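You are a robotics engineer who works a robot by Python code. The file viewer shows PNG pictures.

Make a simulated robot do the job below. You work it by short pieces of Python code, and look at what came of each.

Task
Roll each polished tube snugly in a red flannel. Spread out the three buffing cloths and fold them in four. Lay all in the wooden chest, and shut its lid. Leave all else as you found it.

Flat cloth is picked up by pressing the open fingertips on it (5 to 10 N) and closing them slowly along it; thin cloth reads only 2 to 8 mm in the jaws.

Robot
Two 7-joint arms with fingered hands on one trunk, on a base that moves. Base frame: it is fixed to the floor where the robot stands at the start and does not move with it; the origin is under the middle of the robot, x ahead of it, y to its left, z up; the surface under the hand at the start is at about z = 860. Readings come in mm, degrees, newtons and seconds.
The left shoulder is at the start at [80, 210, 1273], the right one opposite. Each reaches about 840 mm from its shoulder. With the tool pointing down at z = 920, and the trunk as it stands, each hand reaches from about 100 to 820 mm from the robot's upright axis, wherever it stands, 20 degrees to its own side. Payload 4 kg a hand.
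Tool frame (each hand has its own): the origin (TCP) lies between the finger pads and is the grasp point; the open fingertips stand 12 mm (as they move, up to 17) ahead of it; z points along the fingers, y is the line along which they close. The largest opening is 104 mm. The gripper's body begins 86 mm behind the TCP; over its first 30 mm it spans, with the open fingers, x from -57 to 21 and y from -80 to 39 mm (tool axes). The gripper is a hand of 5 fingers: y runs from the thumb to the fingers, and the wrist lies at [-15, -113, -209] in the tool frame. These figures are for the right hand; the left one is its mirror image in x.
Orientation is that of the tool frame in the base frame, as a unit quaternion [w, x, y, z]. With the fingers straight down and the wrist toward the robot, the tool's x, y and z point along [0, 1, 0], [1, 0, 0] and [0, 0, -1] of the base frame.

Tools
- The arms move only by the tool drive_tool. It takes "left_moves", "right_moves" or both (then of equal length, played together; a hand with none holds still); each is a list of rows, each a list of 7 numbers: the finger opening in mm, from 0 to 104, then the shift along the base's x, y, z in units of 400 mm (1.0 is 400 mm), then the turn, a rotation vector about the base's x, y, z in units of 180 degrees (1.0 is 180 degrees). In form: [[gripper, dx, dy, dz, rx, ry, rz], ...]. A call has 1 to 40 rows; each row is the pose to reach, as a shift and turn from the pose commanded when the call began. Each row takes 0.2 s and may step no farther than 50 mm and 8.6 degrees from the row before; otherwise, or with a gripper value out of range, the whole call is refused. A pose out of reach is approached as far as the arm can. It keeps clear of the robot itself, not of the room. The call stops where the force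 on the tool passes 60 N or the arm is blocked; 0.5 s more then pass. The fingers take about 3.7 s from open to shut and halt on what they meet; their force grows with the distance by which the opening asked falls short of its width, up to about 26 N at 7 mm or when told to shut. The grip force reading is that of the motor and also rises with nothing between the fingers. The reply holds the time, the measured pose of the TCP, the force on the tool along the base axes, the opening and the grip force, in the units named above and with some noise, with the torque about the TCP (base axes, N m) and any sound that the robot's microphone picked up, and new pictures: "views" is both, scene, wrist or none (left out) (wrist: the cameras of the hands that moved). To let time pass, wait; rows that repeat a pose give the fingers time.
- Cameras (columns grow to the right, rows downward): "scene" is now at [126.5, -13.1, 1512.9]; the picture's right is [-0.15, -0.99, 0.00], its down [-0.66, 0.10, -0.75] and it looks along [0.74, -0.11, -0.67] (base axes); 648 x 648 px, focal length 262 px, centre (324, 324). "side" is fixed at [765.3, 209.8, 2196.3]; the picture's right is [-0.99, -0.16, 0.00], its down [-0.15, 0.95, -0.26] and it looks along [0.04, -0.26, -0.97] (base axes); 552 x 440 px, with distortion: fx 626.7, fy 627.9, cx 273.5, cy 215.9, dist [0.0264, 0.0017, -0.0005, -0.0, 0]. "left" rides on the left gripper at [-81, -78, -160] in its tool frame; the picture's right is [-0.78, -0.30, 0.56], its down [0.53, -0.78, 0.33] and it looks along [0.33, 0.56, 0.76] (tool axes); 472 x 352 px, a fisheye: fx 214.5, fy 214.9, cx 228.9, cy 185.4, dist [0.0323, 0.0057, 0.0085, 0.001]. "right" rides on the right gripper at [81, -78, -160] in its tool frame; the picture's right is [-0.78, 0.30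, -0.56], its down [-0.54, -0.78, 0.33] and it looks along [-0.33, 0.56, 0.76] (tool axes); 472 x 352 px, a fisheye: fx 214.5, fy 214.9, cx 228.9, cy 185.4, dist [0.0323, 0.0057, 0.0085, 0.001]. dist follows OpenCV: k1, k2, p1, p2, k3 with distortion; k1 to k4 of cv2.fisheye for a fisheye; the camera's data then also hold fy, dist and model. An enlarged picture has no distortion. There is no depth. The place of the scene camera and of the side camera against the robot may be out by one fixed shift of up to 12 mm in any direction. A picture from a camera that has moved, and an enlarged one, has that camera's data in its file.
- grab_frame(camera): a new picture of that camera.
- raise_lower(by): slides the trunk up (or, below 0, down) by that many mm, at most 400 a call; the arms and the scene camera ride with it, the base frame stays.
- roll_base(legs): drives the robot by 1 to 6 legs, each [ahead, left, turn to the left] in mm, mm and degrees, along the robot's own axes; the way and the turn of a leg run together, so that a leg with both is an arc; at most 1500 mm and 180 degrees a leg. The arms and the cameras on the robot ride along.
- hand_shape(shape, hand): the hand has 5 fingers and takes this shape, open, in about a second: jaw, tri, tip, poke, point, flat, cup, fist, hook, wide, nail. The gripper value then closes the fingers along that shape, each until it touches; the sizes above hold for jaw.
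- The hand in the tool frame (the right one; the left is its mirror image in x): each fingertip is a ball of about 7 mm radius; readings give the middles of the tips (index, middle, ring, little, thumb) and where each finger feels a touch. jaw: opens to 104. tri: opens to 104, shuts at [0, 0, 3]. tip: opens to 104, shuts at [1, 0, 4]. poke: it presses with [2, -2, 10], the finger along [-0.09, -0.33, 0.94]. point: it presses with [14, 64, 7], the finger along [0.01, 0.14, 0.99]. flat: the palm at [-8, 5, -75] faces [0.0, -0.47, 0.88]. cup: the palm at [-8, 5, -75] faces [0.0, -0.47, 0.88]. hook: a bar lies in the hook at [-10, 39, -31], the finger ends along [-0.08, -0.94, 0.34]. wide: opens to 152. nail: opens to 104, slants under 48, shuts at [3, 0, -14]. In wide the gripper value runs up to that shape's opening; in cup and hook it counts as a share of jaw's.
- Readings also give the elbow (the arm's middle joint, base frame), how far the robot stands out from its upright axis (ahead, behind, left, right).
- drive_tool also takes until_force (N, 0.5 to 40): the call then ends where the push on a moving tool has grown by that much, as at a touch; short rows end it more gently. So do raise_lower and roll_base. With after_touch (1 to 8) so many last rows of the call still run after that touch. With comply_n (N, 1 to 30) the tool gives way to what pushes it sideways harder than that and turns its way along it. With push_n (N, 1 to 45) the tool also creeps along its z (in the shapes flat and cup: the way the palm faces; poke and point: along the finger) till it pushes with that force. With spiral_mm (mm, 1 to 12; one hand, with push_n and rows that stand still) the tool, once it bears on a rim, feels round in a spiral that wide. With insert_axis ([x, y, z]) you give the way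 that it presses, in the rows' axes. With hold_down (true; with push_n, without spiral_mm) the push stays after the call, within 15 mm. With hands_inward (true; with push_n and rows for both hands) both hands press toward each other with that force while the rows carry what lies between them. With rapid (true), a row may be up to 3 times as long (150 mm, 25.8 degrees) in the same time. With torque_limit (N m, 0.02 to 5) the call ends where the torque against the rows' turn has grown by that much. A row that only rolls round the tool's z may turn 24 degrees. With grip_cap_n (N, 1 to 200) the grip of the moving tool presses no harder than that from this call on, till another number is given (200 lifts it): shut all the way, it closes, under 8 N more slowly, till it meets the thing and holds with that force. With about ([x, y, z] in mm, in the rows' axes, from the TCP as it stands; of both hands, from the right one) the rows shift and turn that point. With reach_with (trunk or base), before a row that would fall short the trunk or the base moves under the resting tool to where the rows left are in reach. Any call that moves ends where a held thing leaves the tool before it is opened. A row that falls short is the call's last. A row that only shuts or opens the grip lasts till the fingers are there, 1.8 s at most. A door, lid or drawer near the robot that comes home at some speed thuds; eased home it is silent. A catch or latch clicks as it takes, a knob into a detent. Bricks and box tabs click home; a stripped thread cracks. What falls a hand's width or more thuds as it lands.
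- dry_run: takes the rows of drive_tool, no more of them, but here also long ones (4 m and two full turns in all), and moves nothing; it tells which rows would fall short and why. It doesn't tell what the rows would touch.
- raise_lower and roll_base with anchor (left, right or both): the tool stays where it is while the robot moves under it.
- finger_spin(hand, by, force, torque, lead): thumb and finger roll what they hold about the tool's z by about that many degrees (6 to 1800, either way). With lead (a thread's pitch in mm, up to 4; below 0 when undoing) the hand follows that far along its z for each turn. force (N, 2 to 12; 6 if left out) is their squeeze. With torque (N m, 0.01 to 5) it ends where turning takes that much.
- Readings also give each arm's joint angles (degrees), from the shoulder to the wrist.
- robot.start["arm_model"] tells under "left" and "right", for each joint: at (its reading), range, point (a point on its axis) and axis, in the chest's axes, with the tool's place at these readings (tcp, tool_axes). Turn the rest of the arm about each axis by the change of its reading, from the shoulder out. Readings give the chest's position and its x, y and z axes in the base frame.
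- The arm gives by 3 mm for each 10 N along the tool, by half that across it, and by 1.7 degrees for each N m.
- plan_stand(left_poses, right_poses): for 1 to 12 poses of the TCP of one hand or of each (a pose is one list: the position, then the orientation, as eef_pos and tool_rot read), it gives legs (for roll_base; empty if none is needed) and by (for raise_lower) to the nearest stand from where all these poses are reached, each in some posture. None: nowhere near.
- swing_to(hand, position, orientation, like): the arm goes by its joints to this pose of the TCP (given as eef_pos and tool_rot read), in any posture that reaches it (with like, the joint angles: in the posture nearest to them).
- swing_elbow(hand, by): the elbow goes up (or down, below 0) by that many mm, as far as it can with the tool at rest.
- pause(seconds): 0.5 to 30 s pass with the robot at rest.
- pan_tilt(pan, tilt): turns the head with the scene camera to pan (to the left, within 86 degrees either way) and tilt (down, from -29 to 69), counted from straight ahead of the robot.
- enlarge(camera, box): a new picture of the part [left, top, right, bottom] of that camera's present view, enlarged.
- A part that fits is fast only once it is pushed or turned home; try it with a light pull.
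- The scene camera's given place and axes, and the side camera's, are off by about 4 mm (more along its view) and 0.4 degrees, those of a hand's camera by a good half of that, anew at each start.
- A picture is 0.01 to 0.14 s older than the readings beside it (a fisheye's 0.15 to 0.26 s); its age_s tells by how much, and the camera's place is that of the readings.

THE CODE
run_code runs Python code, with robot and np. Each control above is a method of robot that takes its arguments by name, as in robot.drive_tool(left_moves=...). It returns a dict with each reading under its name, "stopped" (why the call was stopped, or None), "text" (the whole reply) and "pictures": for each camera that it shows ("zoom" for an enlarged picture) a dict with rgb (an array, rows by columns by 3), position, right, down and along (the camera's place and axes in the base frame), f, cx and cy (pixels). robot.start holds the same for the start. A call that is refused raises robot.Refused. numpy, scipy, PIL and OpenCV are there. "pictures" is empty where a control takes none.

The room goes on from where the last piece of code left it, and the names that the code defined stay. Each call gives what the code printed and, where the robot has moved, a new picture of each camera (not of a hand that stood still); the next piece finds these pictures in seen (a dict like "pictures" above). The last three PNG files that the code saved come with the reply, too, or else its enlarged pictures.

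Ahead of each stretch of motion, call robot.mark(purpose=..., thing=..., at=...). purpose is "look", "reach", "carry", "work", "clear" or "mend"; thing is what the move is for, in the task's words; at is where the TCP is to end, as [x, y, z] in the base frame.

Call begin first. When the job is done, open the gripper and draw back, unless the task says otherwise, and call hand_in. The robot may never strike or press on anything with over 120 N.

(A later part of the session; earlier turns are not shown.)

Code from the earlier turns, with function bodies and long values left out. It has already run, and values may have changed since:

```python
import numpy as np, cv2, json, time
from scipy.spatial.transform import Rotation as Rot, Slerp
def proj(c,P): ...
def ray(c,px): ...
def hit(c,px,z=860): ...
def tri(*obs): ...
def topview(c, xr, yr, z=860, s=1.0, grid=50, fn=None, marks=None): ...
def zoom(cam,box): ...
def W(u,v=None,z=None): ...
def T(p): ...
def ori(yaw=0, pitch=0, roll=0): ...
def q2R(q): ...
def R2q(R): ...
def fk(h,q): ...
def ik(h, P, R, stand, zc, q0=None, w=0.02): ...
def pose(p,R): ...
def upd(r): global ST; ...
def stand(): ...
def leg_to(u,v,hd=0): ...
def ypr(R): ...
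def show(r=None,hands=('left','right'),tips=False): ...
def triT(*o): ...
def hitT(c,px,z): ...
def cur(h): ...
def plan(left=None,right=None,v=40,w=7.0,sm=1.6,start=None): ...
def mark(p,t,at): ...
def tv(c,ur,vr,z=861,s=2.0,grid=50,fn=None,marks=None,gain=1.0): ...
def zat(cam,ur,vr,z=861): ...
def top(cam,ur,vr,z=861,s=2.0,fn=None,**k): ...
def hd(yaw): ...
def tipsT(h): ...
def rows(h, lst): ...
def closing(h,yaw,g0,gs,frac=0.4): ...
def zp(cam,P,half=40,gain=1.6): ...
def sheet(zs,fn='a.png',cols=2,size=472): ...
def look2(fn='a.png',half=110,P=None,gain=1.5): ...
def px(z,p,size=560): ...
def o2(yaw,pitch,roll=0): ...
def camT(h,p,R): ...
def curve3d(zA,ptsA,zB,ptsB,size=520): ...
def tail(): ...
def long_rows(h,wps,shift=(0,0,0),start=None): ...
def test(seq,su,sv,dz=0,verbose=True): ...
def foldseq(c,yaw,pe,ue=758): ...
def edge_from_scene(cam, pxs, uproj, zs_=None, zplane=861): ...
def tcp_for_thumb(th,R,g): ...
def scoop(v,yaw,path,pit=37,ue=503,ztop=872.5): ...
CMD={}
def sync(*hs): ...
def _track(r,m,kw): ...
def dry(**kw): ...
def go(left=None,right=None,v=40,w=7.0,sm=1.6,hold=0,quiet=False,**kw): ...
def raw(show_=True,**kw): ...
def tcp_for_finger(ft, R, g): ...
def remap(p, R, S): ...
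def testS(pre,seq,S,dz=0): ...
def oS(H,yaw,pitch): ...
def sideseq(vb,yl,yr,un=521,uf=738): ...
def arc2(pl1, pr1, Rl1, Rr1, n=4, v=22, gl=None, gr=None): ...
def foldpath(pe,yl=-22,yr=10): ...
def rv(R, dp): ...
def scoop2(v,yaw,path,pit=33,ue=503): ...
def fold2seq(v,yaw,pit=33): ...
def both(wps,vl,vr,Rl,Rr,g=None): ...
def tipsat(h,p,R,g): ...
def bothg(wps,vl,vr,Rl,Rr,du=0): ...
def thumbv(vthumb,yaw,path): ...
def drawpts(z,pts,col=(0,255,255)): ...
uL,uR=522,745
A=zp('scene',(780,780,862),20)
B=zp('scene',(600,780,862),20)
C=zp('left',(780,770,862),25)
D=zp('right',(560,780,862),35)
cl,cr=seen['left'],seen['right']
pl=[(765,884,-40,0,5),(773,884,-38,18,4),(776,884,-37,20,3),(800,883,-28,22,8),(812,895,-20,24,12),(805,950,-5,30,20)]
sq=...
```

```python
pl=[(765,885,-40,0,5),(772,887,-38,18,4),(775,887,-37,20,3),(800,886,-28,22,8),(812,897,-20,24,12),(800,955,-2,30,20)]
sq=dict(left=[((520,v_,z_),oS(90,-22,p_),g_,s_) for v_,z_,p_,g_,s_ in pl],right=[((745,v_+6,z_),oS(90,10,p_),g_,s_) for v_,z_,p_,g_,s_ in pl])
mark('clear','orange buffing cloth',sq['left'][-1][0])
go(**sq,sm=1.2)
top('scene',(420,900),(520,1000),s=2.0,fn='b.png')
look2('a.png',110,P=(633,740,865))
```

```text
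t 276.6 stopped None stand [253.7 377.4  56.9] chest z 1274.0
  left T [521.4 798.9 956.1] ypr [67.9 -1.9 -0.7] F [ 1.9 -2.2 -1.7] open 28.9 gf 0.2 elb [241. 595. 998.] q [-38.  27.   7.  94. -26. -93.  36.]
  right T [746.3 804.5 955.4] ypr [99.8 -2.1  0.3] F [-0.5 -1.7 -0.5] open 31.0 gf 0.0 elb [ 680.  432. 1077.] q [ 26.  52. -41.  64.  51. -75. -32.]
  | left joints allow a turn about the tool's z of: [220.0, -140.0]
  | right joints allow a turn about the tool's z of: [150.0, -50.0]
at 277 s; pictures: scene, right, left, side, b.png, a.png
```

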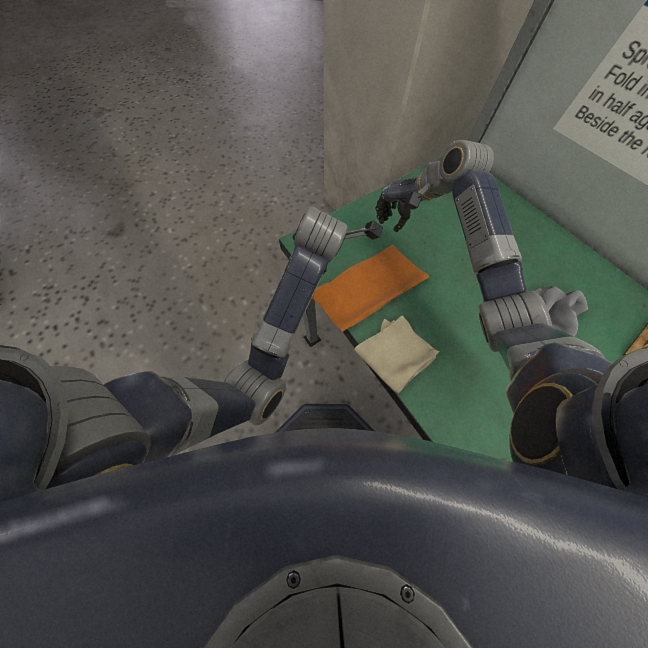

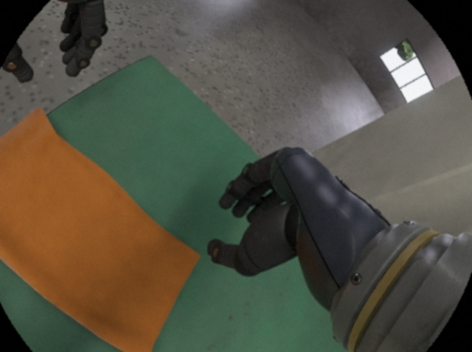

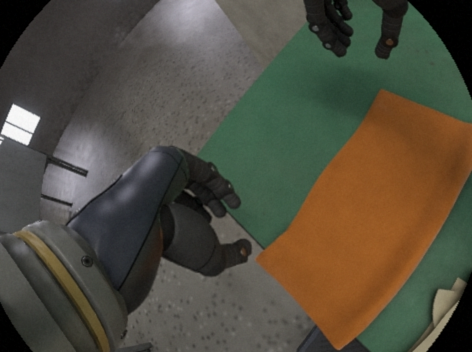

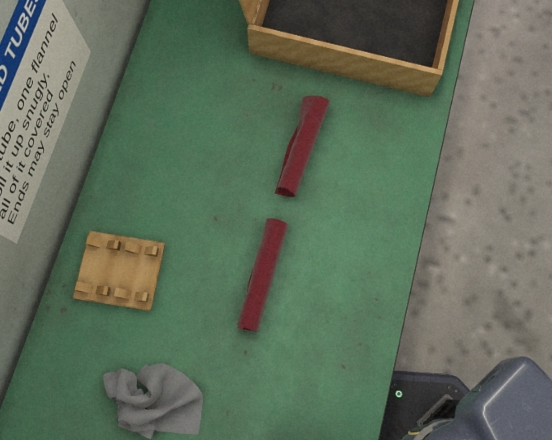

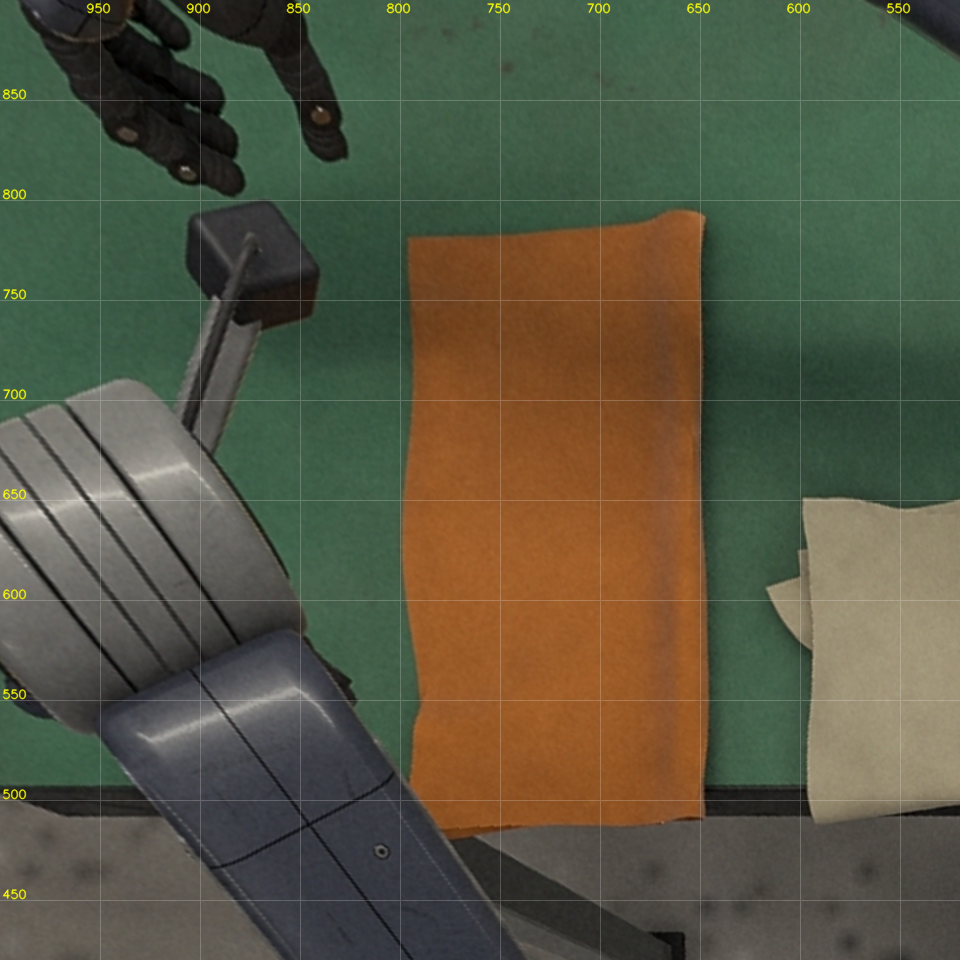

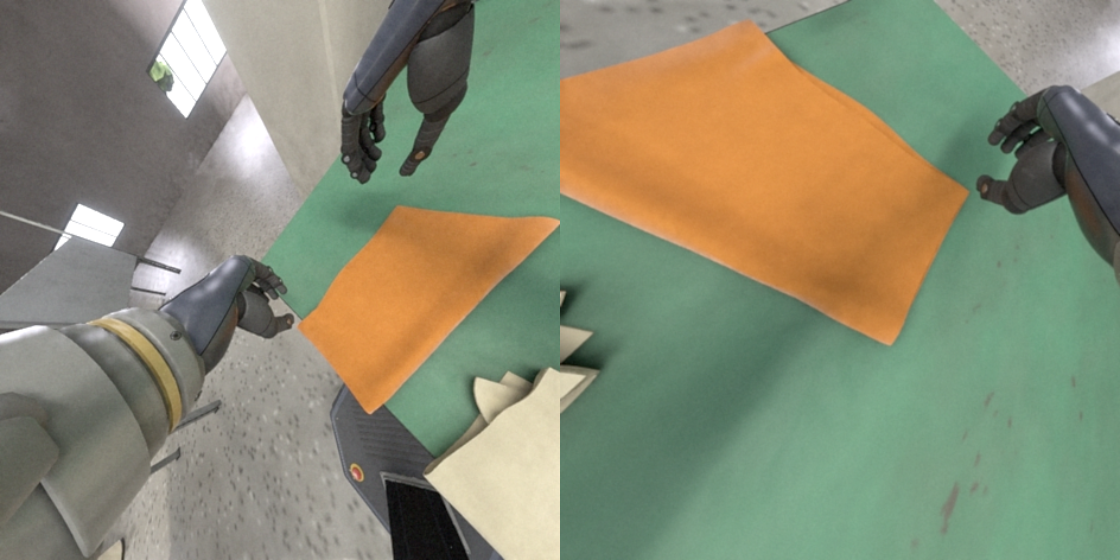

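```python
mark('reach','orange buffing cloth',(569,720,955))
r=upd(robot.roll_base(legs=[leg_to(70,714,0)])); sync(); show()
z1=top('scene',(440,840),(520,920),s=2.2,fn='b.png')
```

```text
t 279.3 stopped None stand [ 72.9 715.9   0.2] chest z 1274.0
  left T [568.9 733.1 956.3] ypr [11.4 -2.  -0.9] F [ 0.5 -2.2 -0.5] open 28.9 gf 0.1 elb [245. 852. 998.] q [-38.  27.   7.  94. -26. -93.  36.]
  right T [697.6 548.3 956. ] ypr [43.3 -2.2  0.2] F [-0.4  0.5 -0.2] open 31.0 gf 0.1 elb [ 351.  397. 1077.] q [ 26.  52. -41.  64.  51. -75. -32.]
at 279 s; pictures: scene, right, left, side, b.png
```

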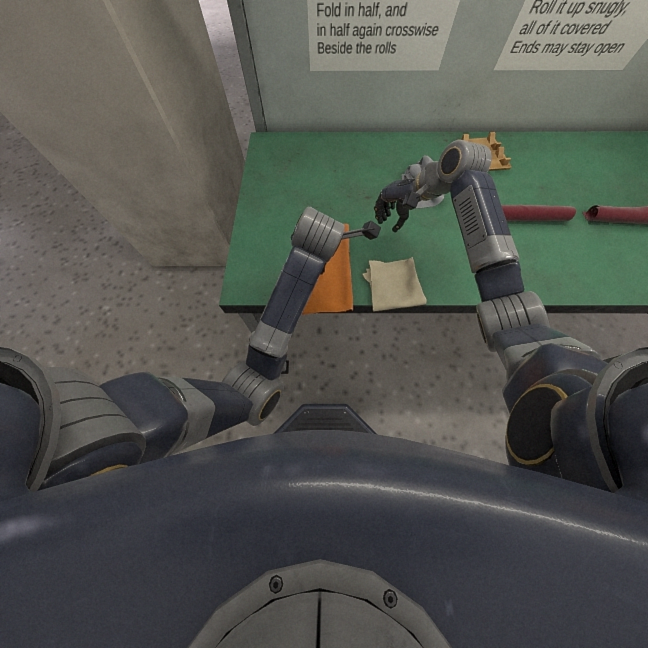

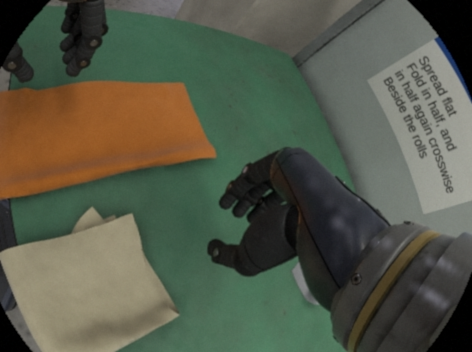

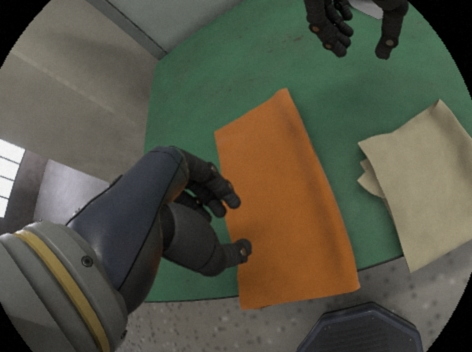

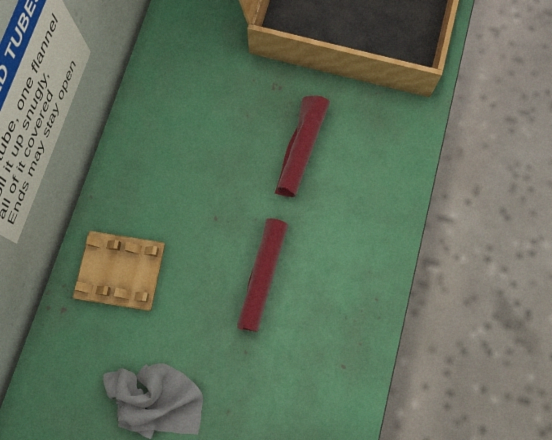

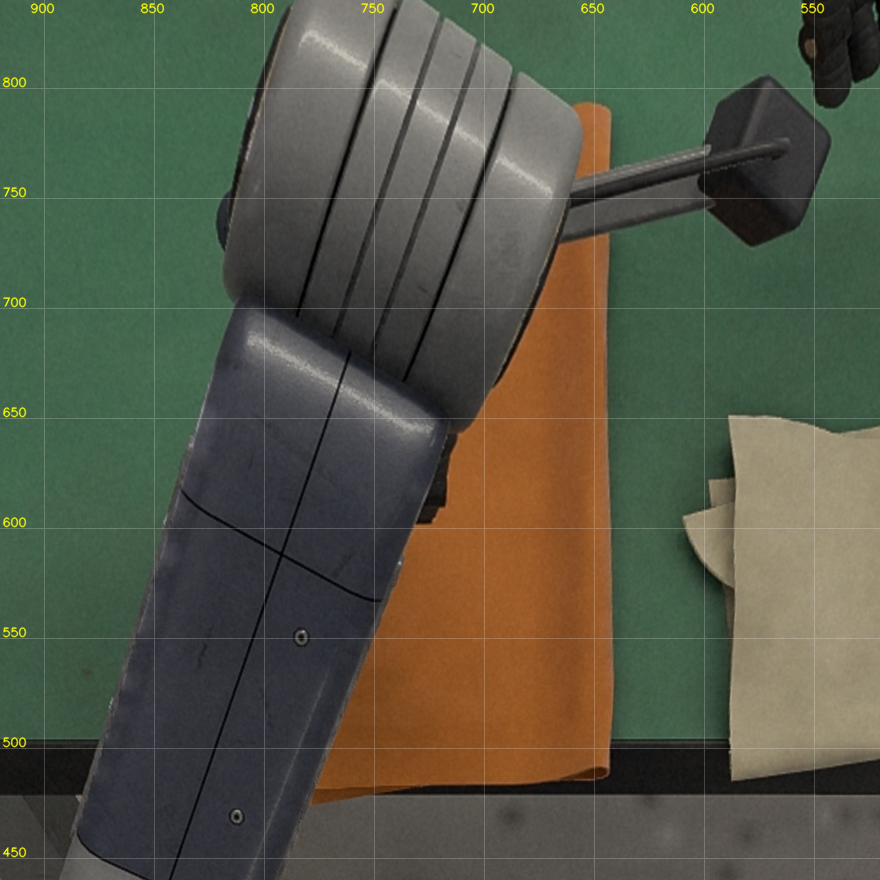

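```python
vL,vR=760,672
pA0=((-45,900,56,35),(-40,838,58,15))
sq=dict(left=scoop2(vL,-25,pA0),right=scoop2(vR,25,pA0))
for h in sq: print(tipsat(h,*sq[h][-1][:3]).tolist())
m=plan(start=CMD,**sq)
# least distance between the hand cameras and between the fingertips on the way
dmin=[]
for a,b in zip(m['left_moves'],m['right_moves']):
    P={}
    for h,r_ in (('left',a),('right',b)):
        p=CMD[h][0]+T(np.array(r_[1:4])*400); R=Rot.from_rotvec(np.array(r_[4:])*np.pi)*CMD[h][1]
        P[h]=(p+T(R.apply([(81 if h=='right' else -81),-78,-160])),tipsat(h,p,R,r_[0]))
    dmin.append((round(np.linalg.norm(P['left'][0]-P['right'][0])),round(np.linalg.norm(P['left'][1][0]-P['right'][1][0])),P['left'][1][:,2].min(),P['right'][1][:,2].min()))
print(dmin)
dry(**sq)
```

```text
[[516.0, 729.0, 877.0], [523.0, 744.0, 876.0], [529.0, 760.0, 880.0], [527.0, 777.0, 893.0], [463.0, 760.0, 838.0]]
[[516.0, 703.0, 877.0], [523.0, 688.0, 876.0], [529.0, 672.0, 880.0], [527.0, 655.0, 893.0], [463.0, 672.0, 838.0]]
[(111, 194, np.float64(950.0), np.float64(950.0)), (103, 173, np.float64(947.0), np.float64(947.0)), (94, 150, np.float64(940.0), np.float64(940.0)), (85, 127, np.float64(934.0), np.float64(933.0)), (75, 104, np.float64(927.0), np.float64(926.0)), (66, 82, np.float64(919.0), np.float64(919.0)), (58, 60, np.float64(912.0), np.float64(912.0)), (50, 40, np.float64(905.0), np.float64(905.0)), (47, 28, np.float64(895.0), np.float64(895.0)), (46, 26, np.float64(882.0), np.float64(882.0)), (46, 26, np.float64(868.0), np.float64(868.0)), (46, 26, np.float64(854.0), np.float64(854.0)), (46, 26, np.float64(842.0), np.float64(842.0)), (45, 26, np.float64(838.0), np.float64(838.0))]
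14 rows: every row is in reach
at 279 s; pictures: scene, side
```

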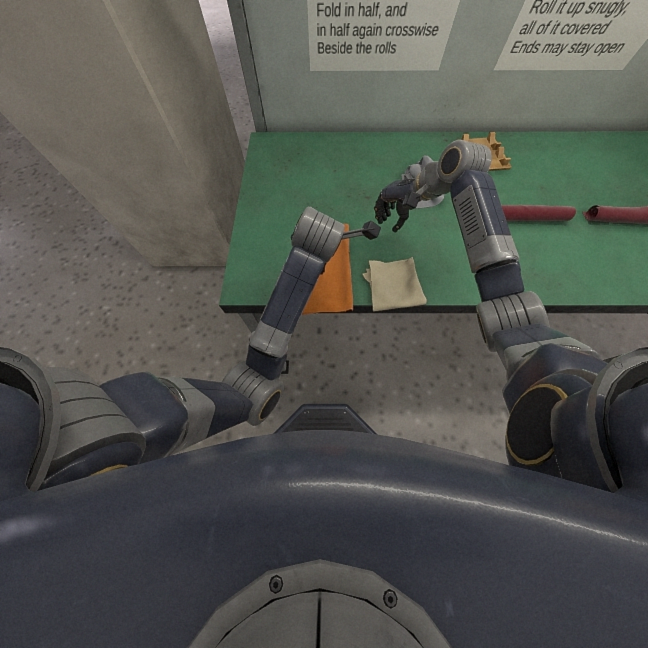

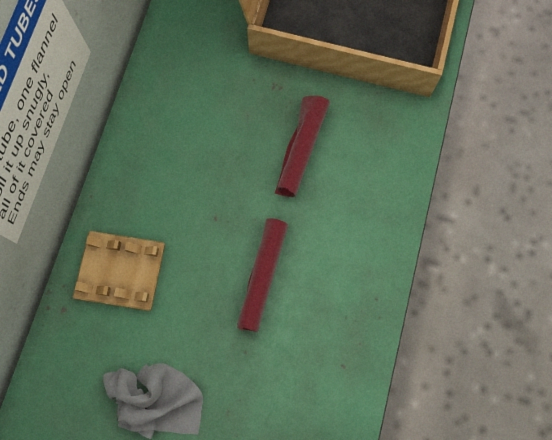

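```python
mark('reach','orange buffing cloth',sq['left'][-1][0])
go(**sq)
z1=top('scene',(440,840),(520,920),s=2.2,fn='b.png')
zs=[zp('left',(490,740,855),60),zp('right',(490,692,855),60)]; sheet(zs,'a.png',size=560)
```

```text
t 283.3 stopped None stand [ 72.8 715.4   0.2] chest z 1274.0
  left T [489.9 746.  859.5] ypr [-24.9  32.8   0. ] F [ 0.1 -0.2 -1.9] open 56.9 gf 0.1 elb [  47.  998. 1001.] q [-34. -21.   4. 102. -22. -12.  25.]
  right T [490.1 682.2 859.8] ypr [25.  33.1  0. ] F [-0.1 -0.3 -0.5] open 56.9 gf 0.0 elb [  10.  546. 1013.] q [ 18. -26. -26. 102.  50. -19. -66.]
  | left joints allow a turn about the tool's z of: [0.0, 0.0]
  | right joints allow a turn about the tool's z of: [10.0, -300.0]
at 283 s; pictures: scene, right, left, side, b.png, a.png
```

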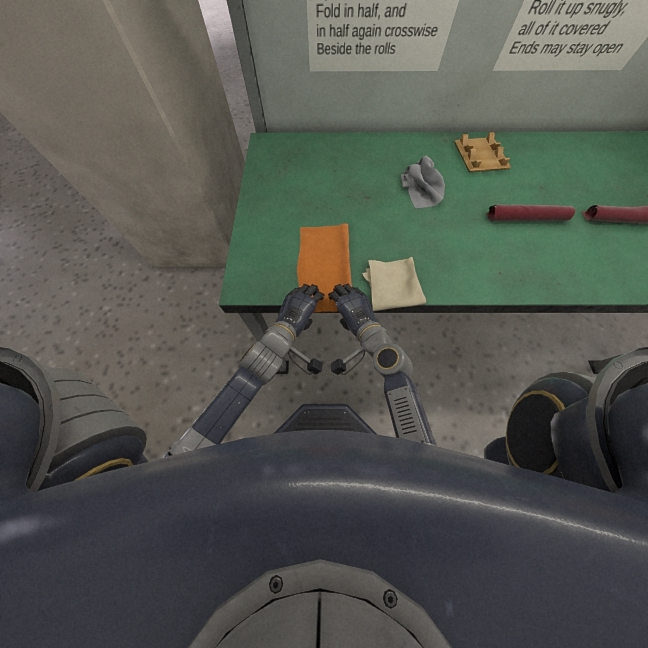

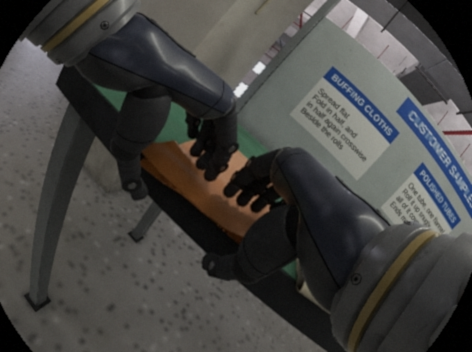

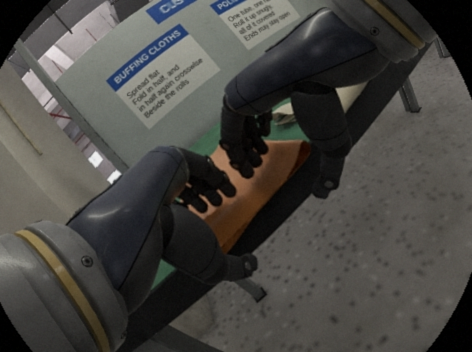

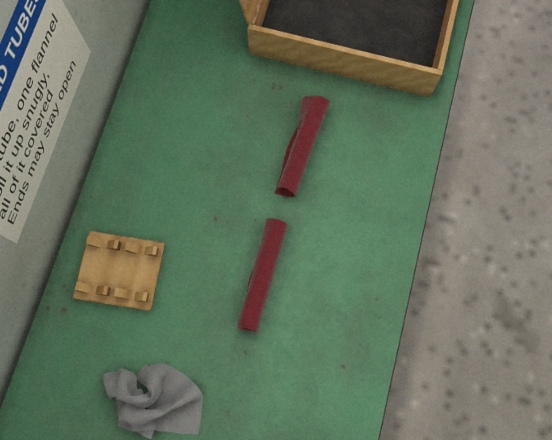

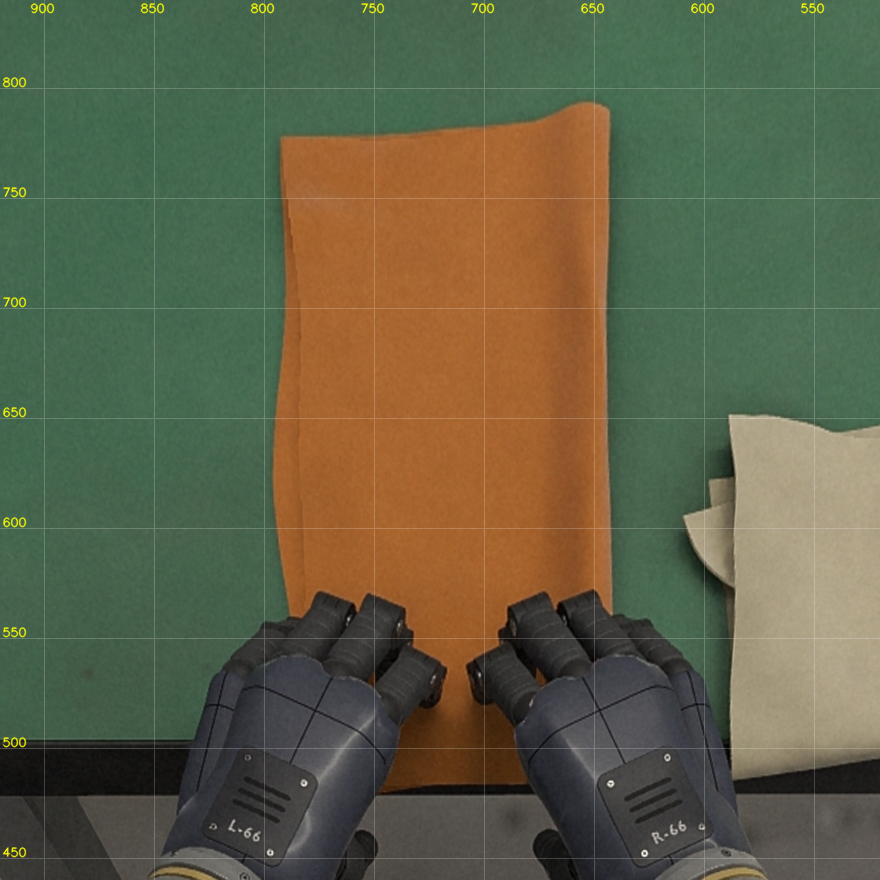

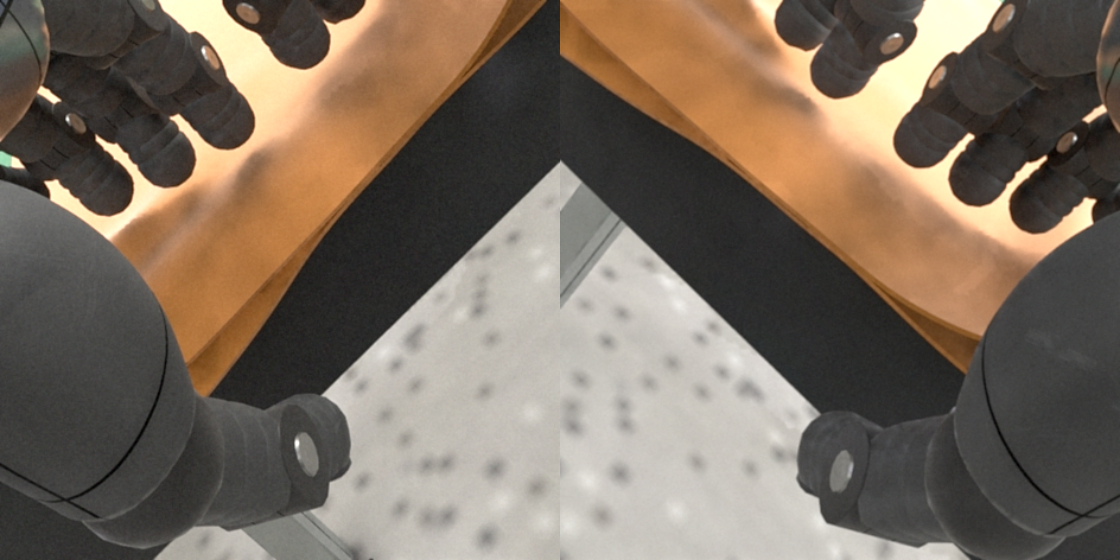

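```python
k=zs[0]['rgb'].shape[1]/560
print(edge_from_scene(zs[0],[(212*k,393*k)],475,z1),edge_from_scene(zs[0],[(250*k,345*k)],477,z1),edge_from_scene(zs[0],[(290*k,285*k)],480,z1),edge_from_scene(zs[0],[(380*k,175*k)],483,z1))
print(edge_from_scene(zs[1],[(403*k,372*k),(360*k,335*k),(320*k,297*k),(230*k,215*k)],485,z1))
```

```text
[[481.3 767.  848.2]] [[482.9 754.9 849.1]] [[484.7 740.5 851.6]] [[486.2 710.9 854.6]]
[[487.5 659.7 856. ]
 [488.  671.2 855. ]
 [488.1 682.6 854.9]
 [488.6 708.3 853.9]]
at 283 s; pictures: none, as the robot has not moved
```

```python
pl_=((-24,835,58,9),(-11.5,835,58,6),(-13,850,46,5),(-13.5,862,38,5),(-9,872,32,5),(-2,872,30,4))
pr_=((-24,838,58,9),(-11,839,58,6),(-11.5,851,46,5),(-11.5,863,38,5),(-6,873,32,5),(3,873,30,4))
sq=dict(left=scoop2(vL,-25,pl_),right=scoop2(vR,25,pr_))
mark('reach','orange buffing cloth',sq['left'][-1][0])
dry(**sq,sm=1.0)
go(**sq,sm=1.0)
print(tipsT('left')[[0,4]],tipsT('right')[[0,4]])
zs=[zp('left',(500,752,875),50),zp('right',(500,680,875),50),zp('right',(500,760,875),35),zp('left',(500,672,875),35)]; sheet(zs,'a.png',size=480)
```

```text
14 rows: every row is in reach
t 286.6 stopped None stand [ 72.8 715.4   0.2] chest z 1274.0
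  left T [516.9 750.7 886.1] ypr [-24.9  32.8   0. ] F [-2.8  0.6 -2. ] open 31.9 gf 0.2 elb [  73. 1003.  994.] q [-47. -18.  17. 104. -10. -18.  16.]
  right T [522.8 678.  887.3] ypr [25.  33.   0.1] F [-0.5 -0.6 -1.2] open 31.0 gf 0.0 elb [  38.  556. 1000.] q [ 27. -21. -33. 104.  38. -26. -53.]
  | left joints allow a turn about the tool's z of: [40.0, -300.0]
  | right joints allow a turn about the tool's z of: [0.0, -300.0]
[[532.6 737.1 894.5]
 [500.7 757.8 870.6]] [[539.1 692.1 895.8]
 [506.3 670.4 873. ]]
at 287 s; pictures: scene, right, left, side, a.png
```

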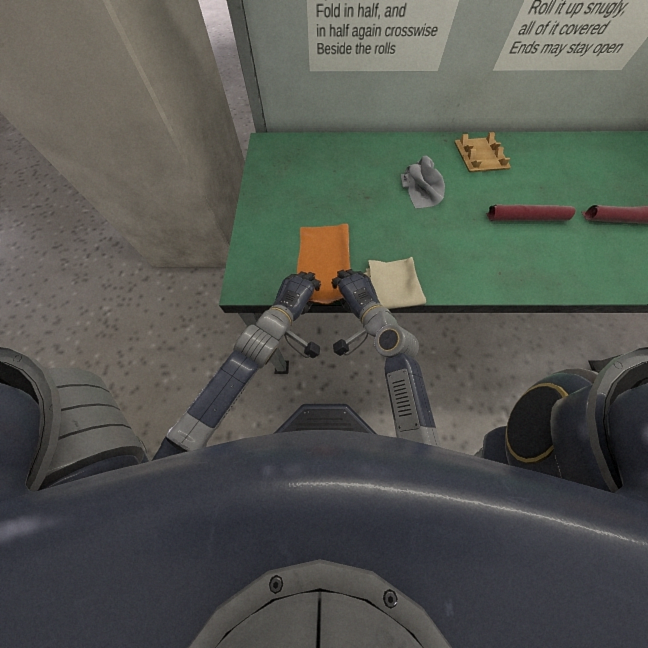

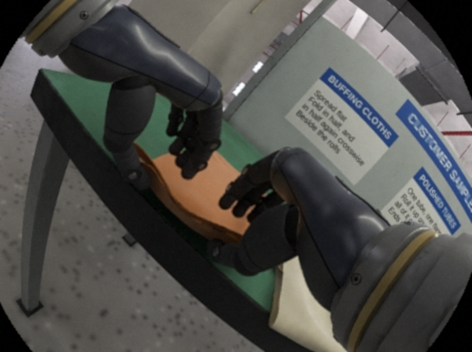

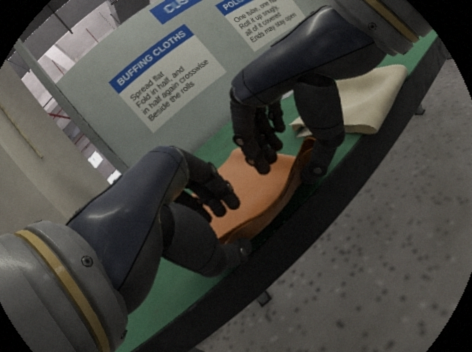

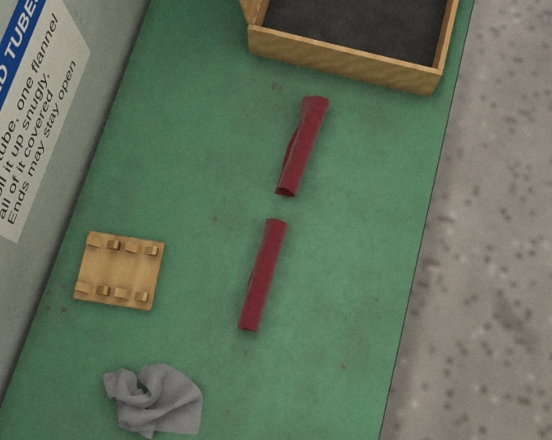

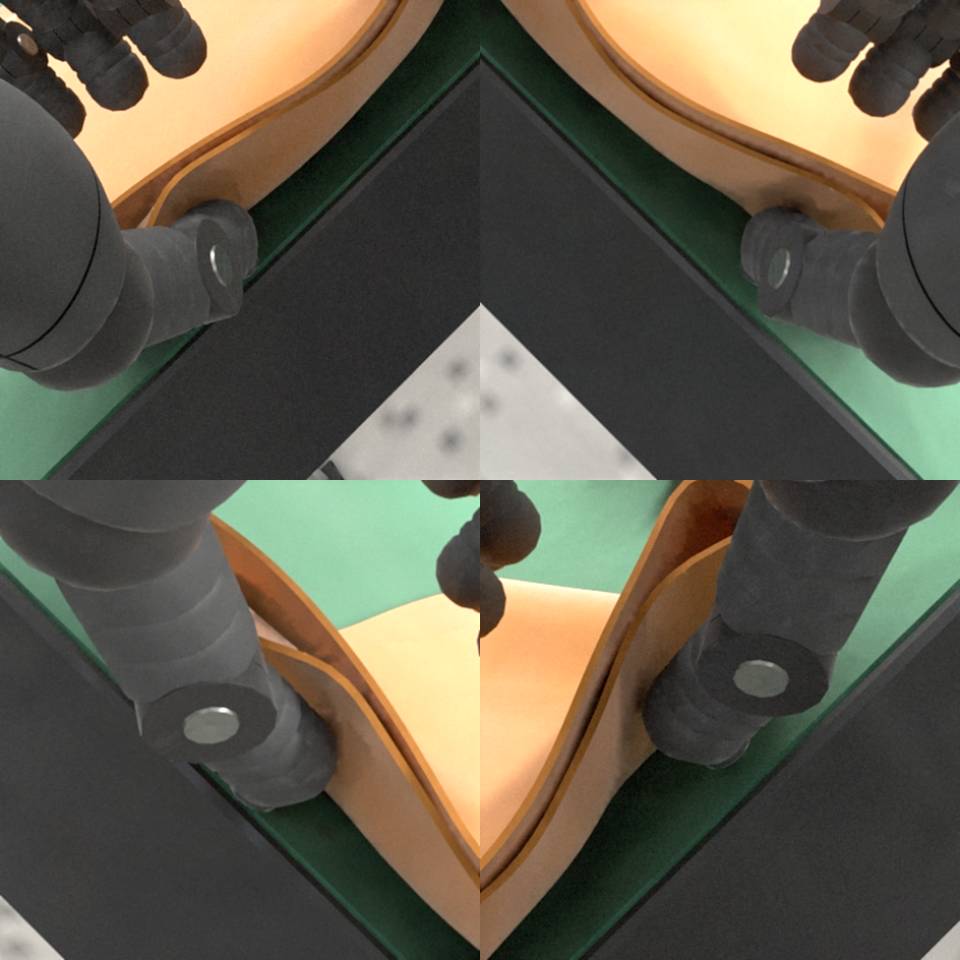

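```python
Rl=ori(-25,33); Rr=ori(25,33)
go(left=[((509,756.5,878.5),Rl,0,5)],right=[((514,675,879),Rr,0,5)],sm=1.0,hold=3,grip_cap_n=18)
print(tipsT('left')[[0,1,4]],tipsT('right')[[0,1,4]])
zs=[zp('left',(505,752,878),50),zp('right',(505,680,878),50),zp('right',(505,760,880),35),zp('left',(505,672,880),35)]; sheet(zs,'a.png',size=480)
z1=top('scene',(440,840),(520,920),s=2.2,fn='b.png')
```

```text
t 288.8 stopped None stand [ 72.8 715.4   0.2] chest z 1274.0
  left T [509.  754.5 878.1] ypr [-24.9  32.8   0. ] F [-2.7 -0.8 -0.1] open 0.0 gf 18.0 elb [  65. 1007.  997.] q [-45. -19.  15. 104. -12. -16.  18.]
  right T [514.7 673.5 878.8] ypr [25.  33.1  0.1] F [ 0.5 -0.3 -1.2] open 0.0 gf 17.7 elb [  31.  552. 1003.] q [ 24. -22. -29. 104.  42. -24. -58.]
  | left_mean force: [-2.97, -0.17, 0.25]
  | left_touch: [-, -, -, -, [-4.2, -12.9, 12.8]]
  | right_mean force: [0.28, -0.8, -0.86]
  | left joints allow a turn about the tool's z of: [40.0, -160.0]
  | right joints allow a turn about the tool's z of: [10.0, -300.0]
[[513.3 746.4 876.7]
 [516.9 762.5 875.9]
 [504.3 756.6 869.8]] [[516.4 681.4 877.2]
 [524.5 664.9 876.2]
 [508.9 671.4 870.1]]
at 289 s; pictures: scene, right, left, side, a.png, b.png
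```

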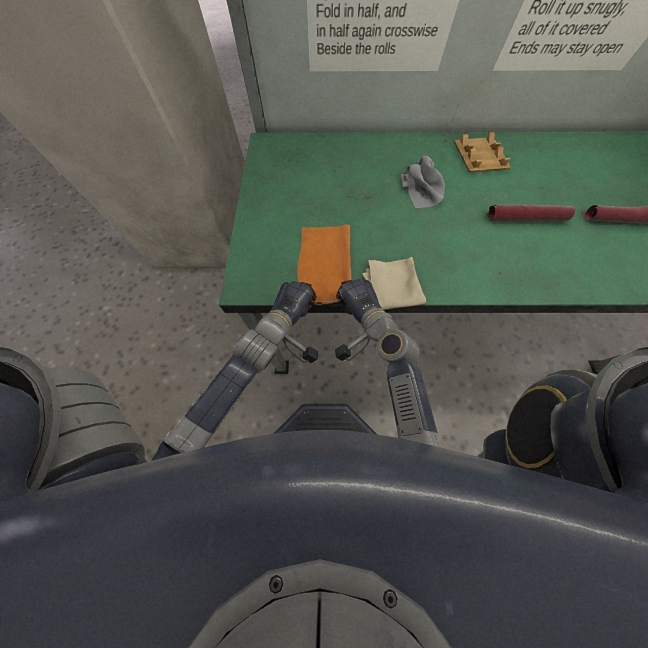

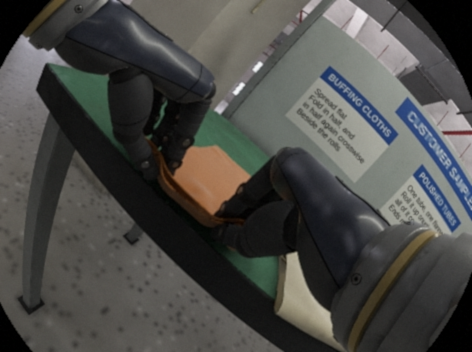

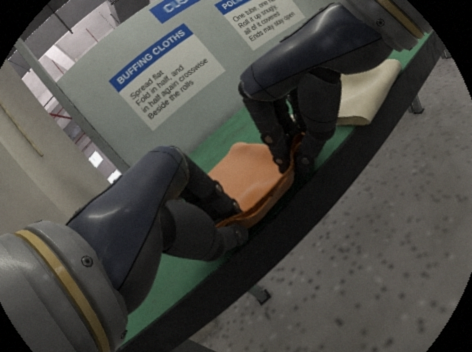

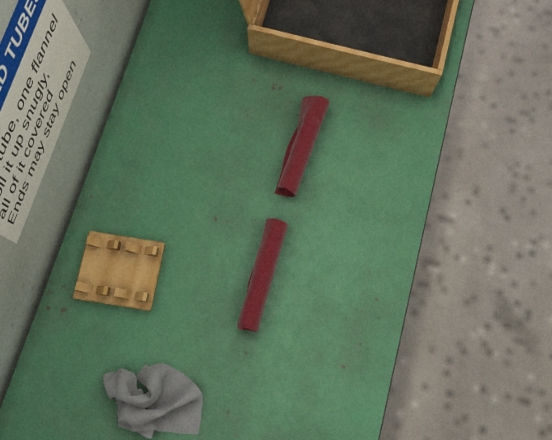

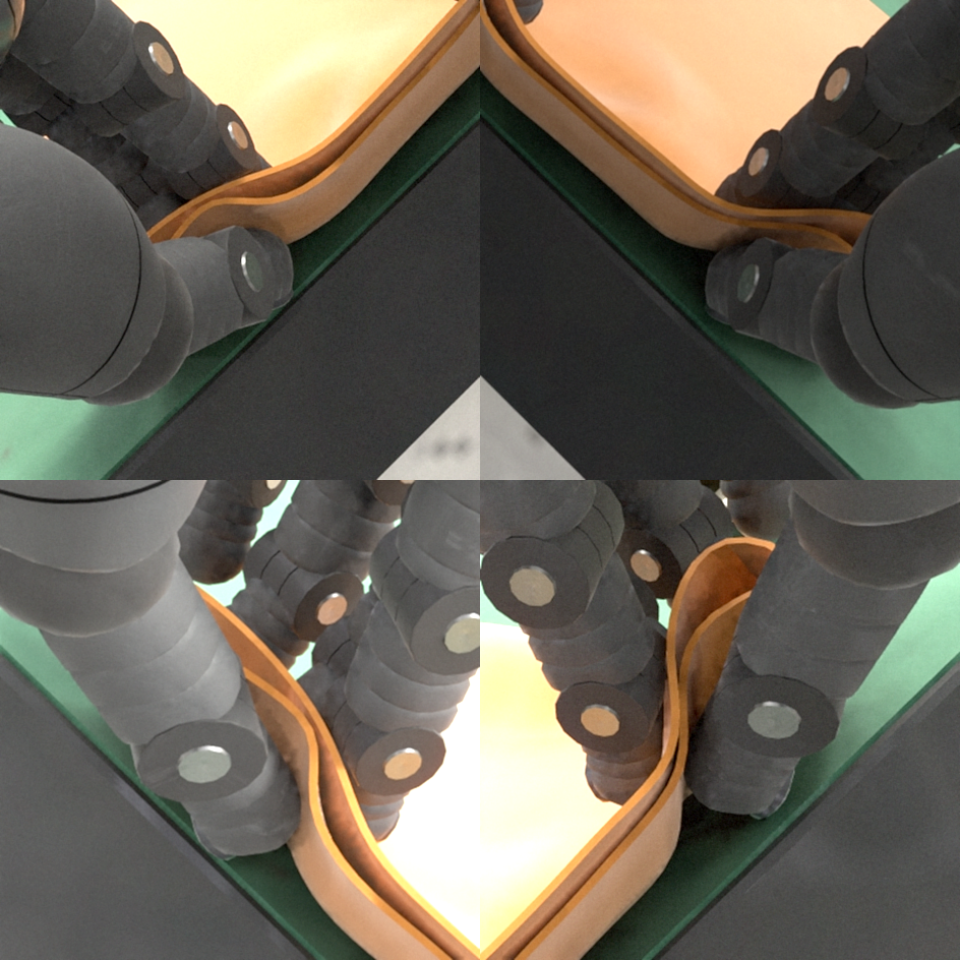

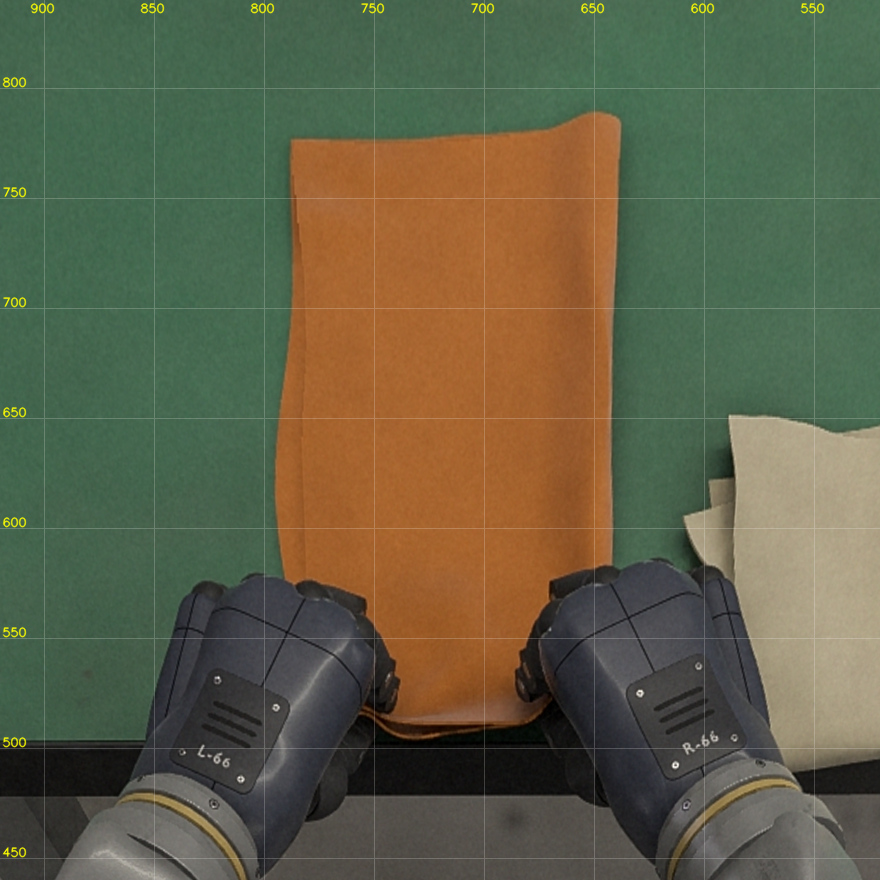

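```python
def both2(wps,vl,vr,Rl,Rr,du=0,g=None):
    return dict(left=[((u,vl,z),rv(Rl,dp),g,sp) for u,z,dp,sp in wps],right=[((u+du,vr,z),rv(Rr,dp),g,sp) for u,z,dp,sp in wps])
s1=both2([(500,900,-4,10),(462,955,-14,16),(434,992,-22,14)],757,674,Rl,Rr,du=4)
s2=both2([(480,992,-32,14),(550,948,-50,16),(600,890,-68,12)],757,674,Rl,Rr,du=4)
dry(**{h:s1[h]+s2[h] for h in s1})
mark('work','orange buffing cloth',(434,757,992))
go(**s1)
z1=top('scene',(400,800),(520,920),s=2.2,fn='b.png')
look2('a.png',110,P=(500,715,900))
```

```text
27 rows: every row is in reach
t 292.0 stopped None stand [ 72.8 715.4   0.2] chest z 1273.9
  left T [434.8 755.2 991.9] ypr [-23.4  12.8  -9.3] F [ 1.7 -3.5 -0.8] open 0.0 gf 17.4 elb [102. 977. 982.] q [-52. -10.  25. 133.   6. -74.  11.]
  right T [438.8 672.3 991.4] ypr [23.2 12.7  9.2] F [ 0.1  2.5 -1.4] open 0.0 gf 18.4 elb [ 67. 555. 990.] q [ 38. -16. -52. 133.   5. -76. -11.]
  | left joints allow a turn about the tool's z of: [80.0, -70.0]
  | right joints allow a turn about the tool's z of: [40.0, -250.0]
at 292 s; pictures: scene, right, left, side, b.png, a.png
```

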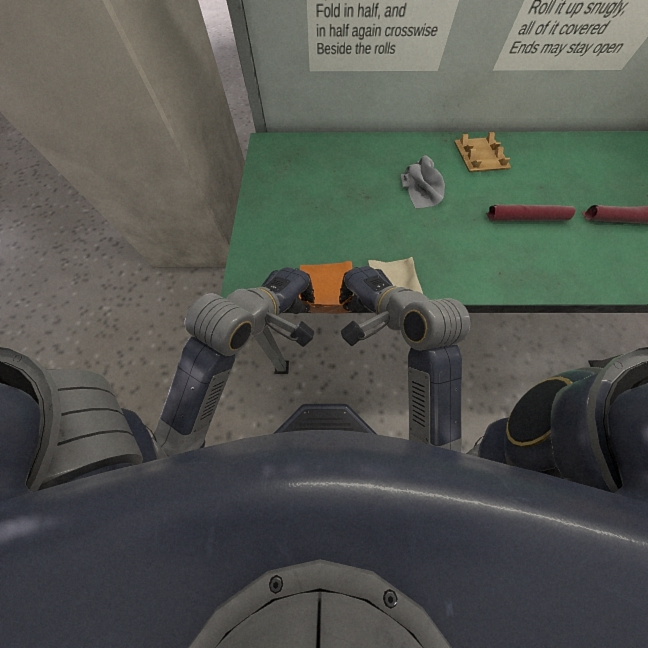

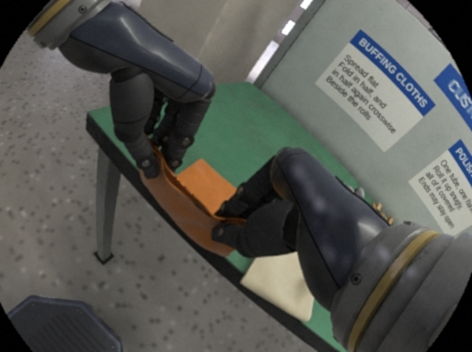

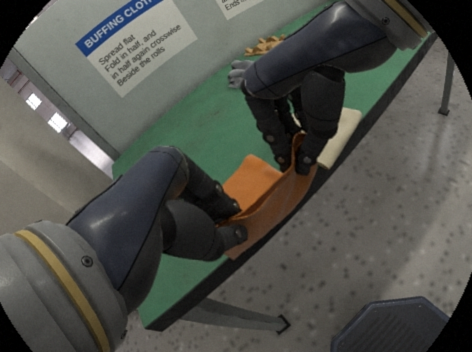

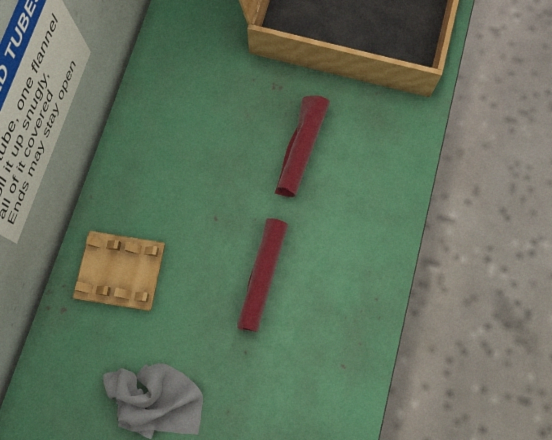

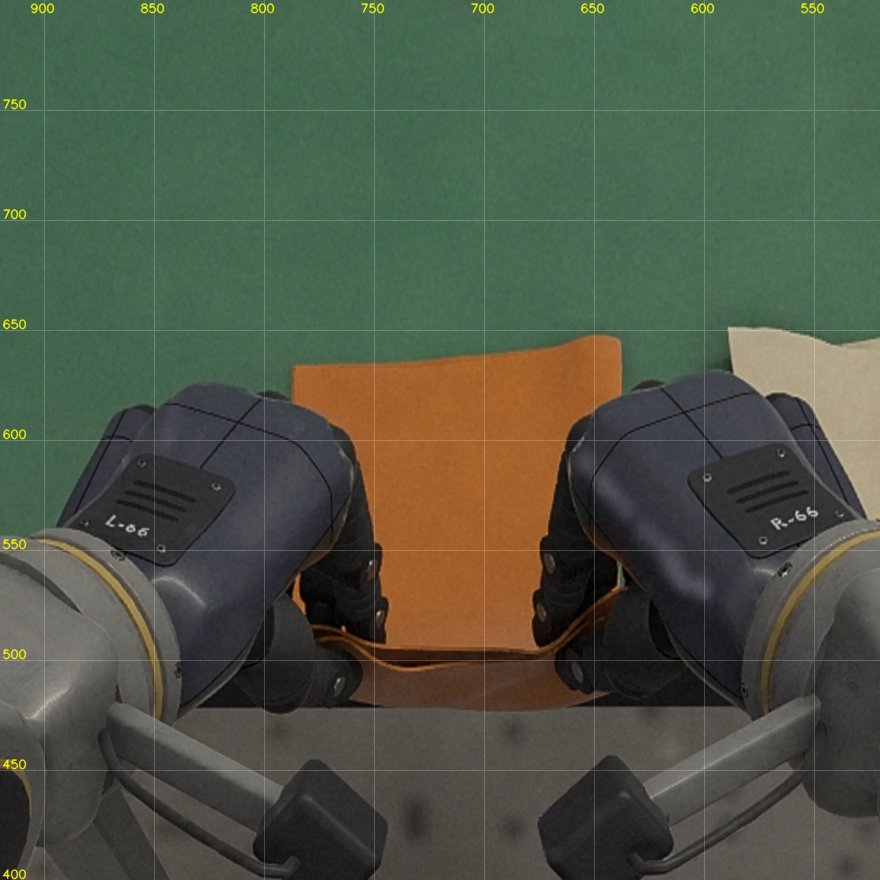

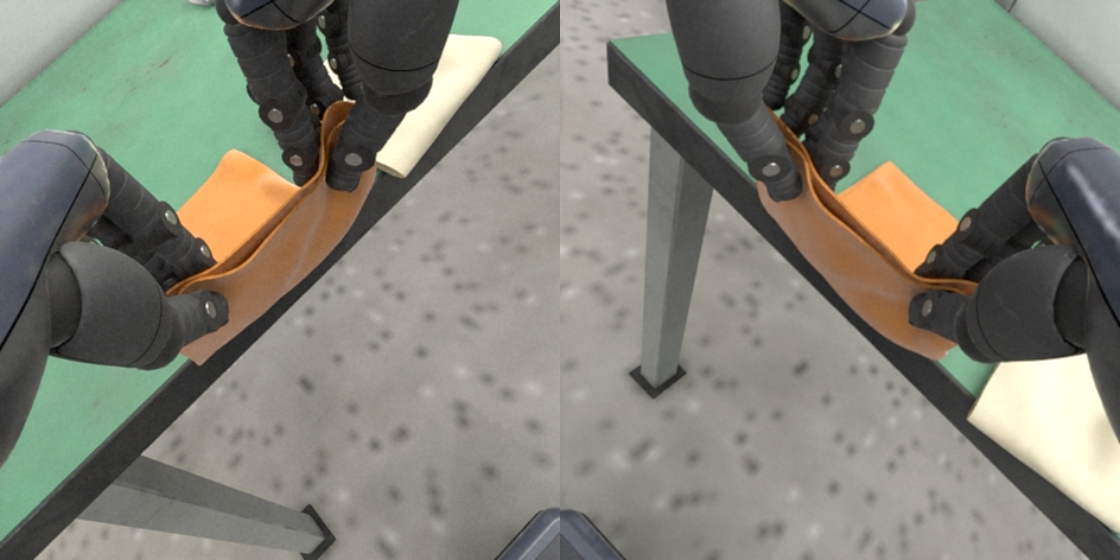

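```python
s0=dict(left=[((424,757,993),None,None,8)],right=[((425,674,993),None,None,8)])
go(**s0,sm=1.0,quiet=True)
s2=both2([(478,992,-32,14),(548,948,-50,16),(596,892,-68,12)],757,674,Rl,Rr,du=4)
mark('work','orange buffing cloth',(596,757,892))
go(**s2)
z1=top('scene',(400,800),(520,920),s=2.2,fn='b.png')
look2('a.png',110,P=(580,715,880))
```

```text
t 296.9 stopped None stand [ 72.8 715.4   0.2] chest z 1273.5
  left T [596.6 754.3 891.8] ypr [-10.  -32.8 -23.2] F [ 0.9 -2.8  0.3] open 0.0 gf 18.2 elb [ 334.  837. 1053.] q [-24.  46.  32.  56.   1. -97.  -9.]
  right T [600.6 672.3 891.4] ypr [  9.7 -33.1  23.2] F [-0.1 -1.5 -0.1] open 0.0 gf 18.0 elb [ 363.  447. 1067.] q [ 13.  49. -44.  55.  54. -85.  13.]
  | left joints allow a turn about the tool's z of: [60.0, -80.0]
  | right joints allow a turn about the tool's z of: [80.0, -50.0]
at 297 s; pictures: scene, right, left, side, b.png, a.png
```

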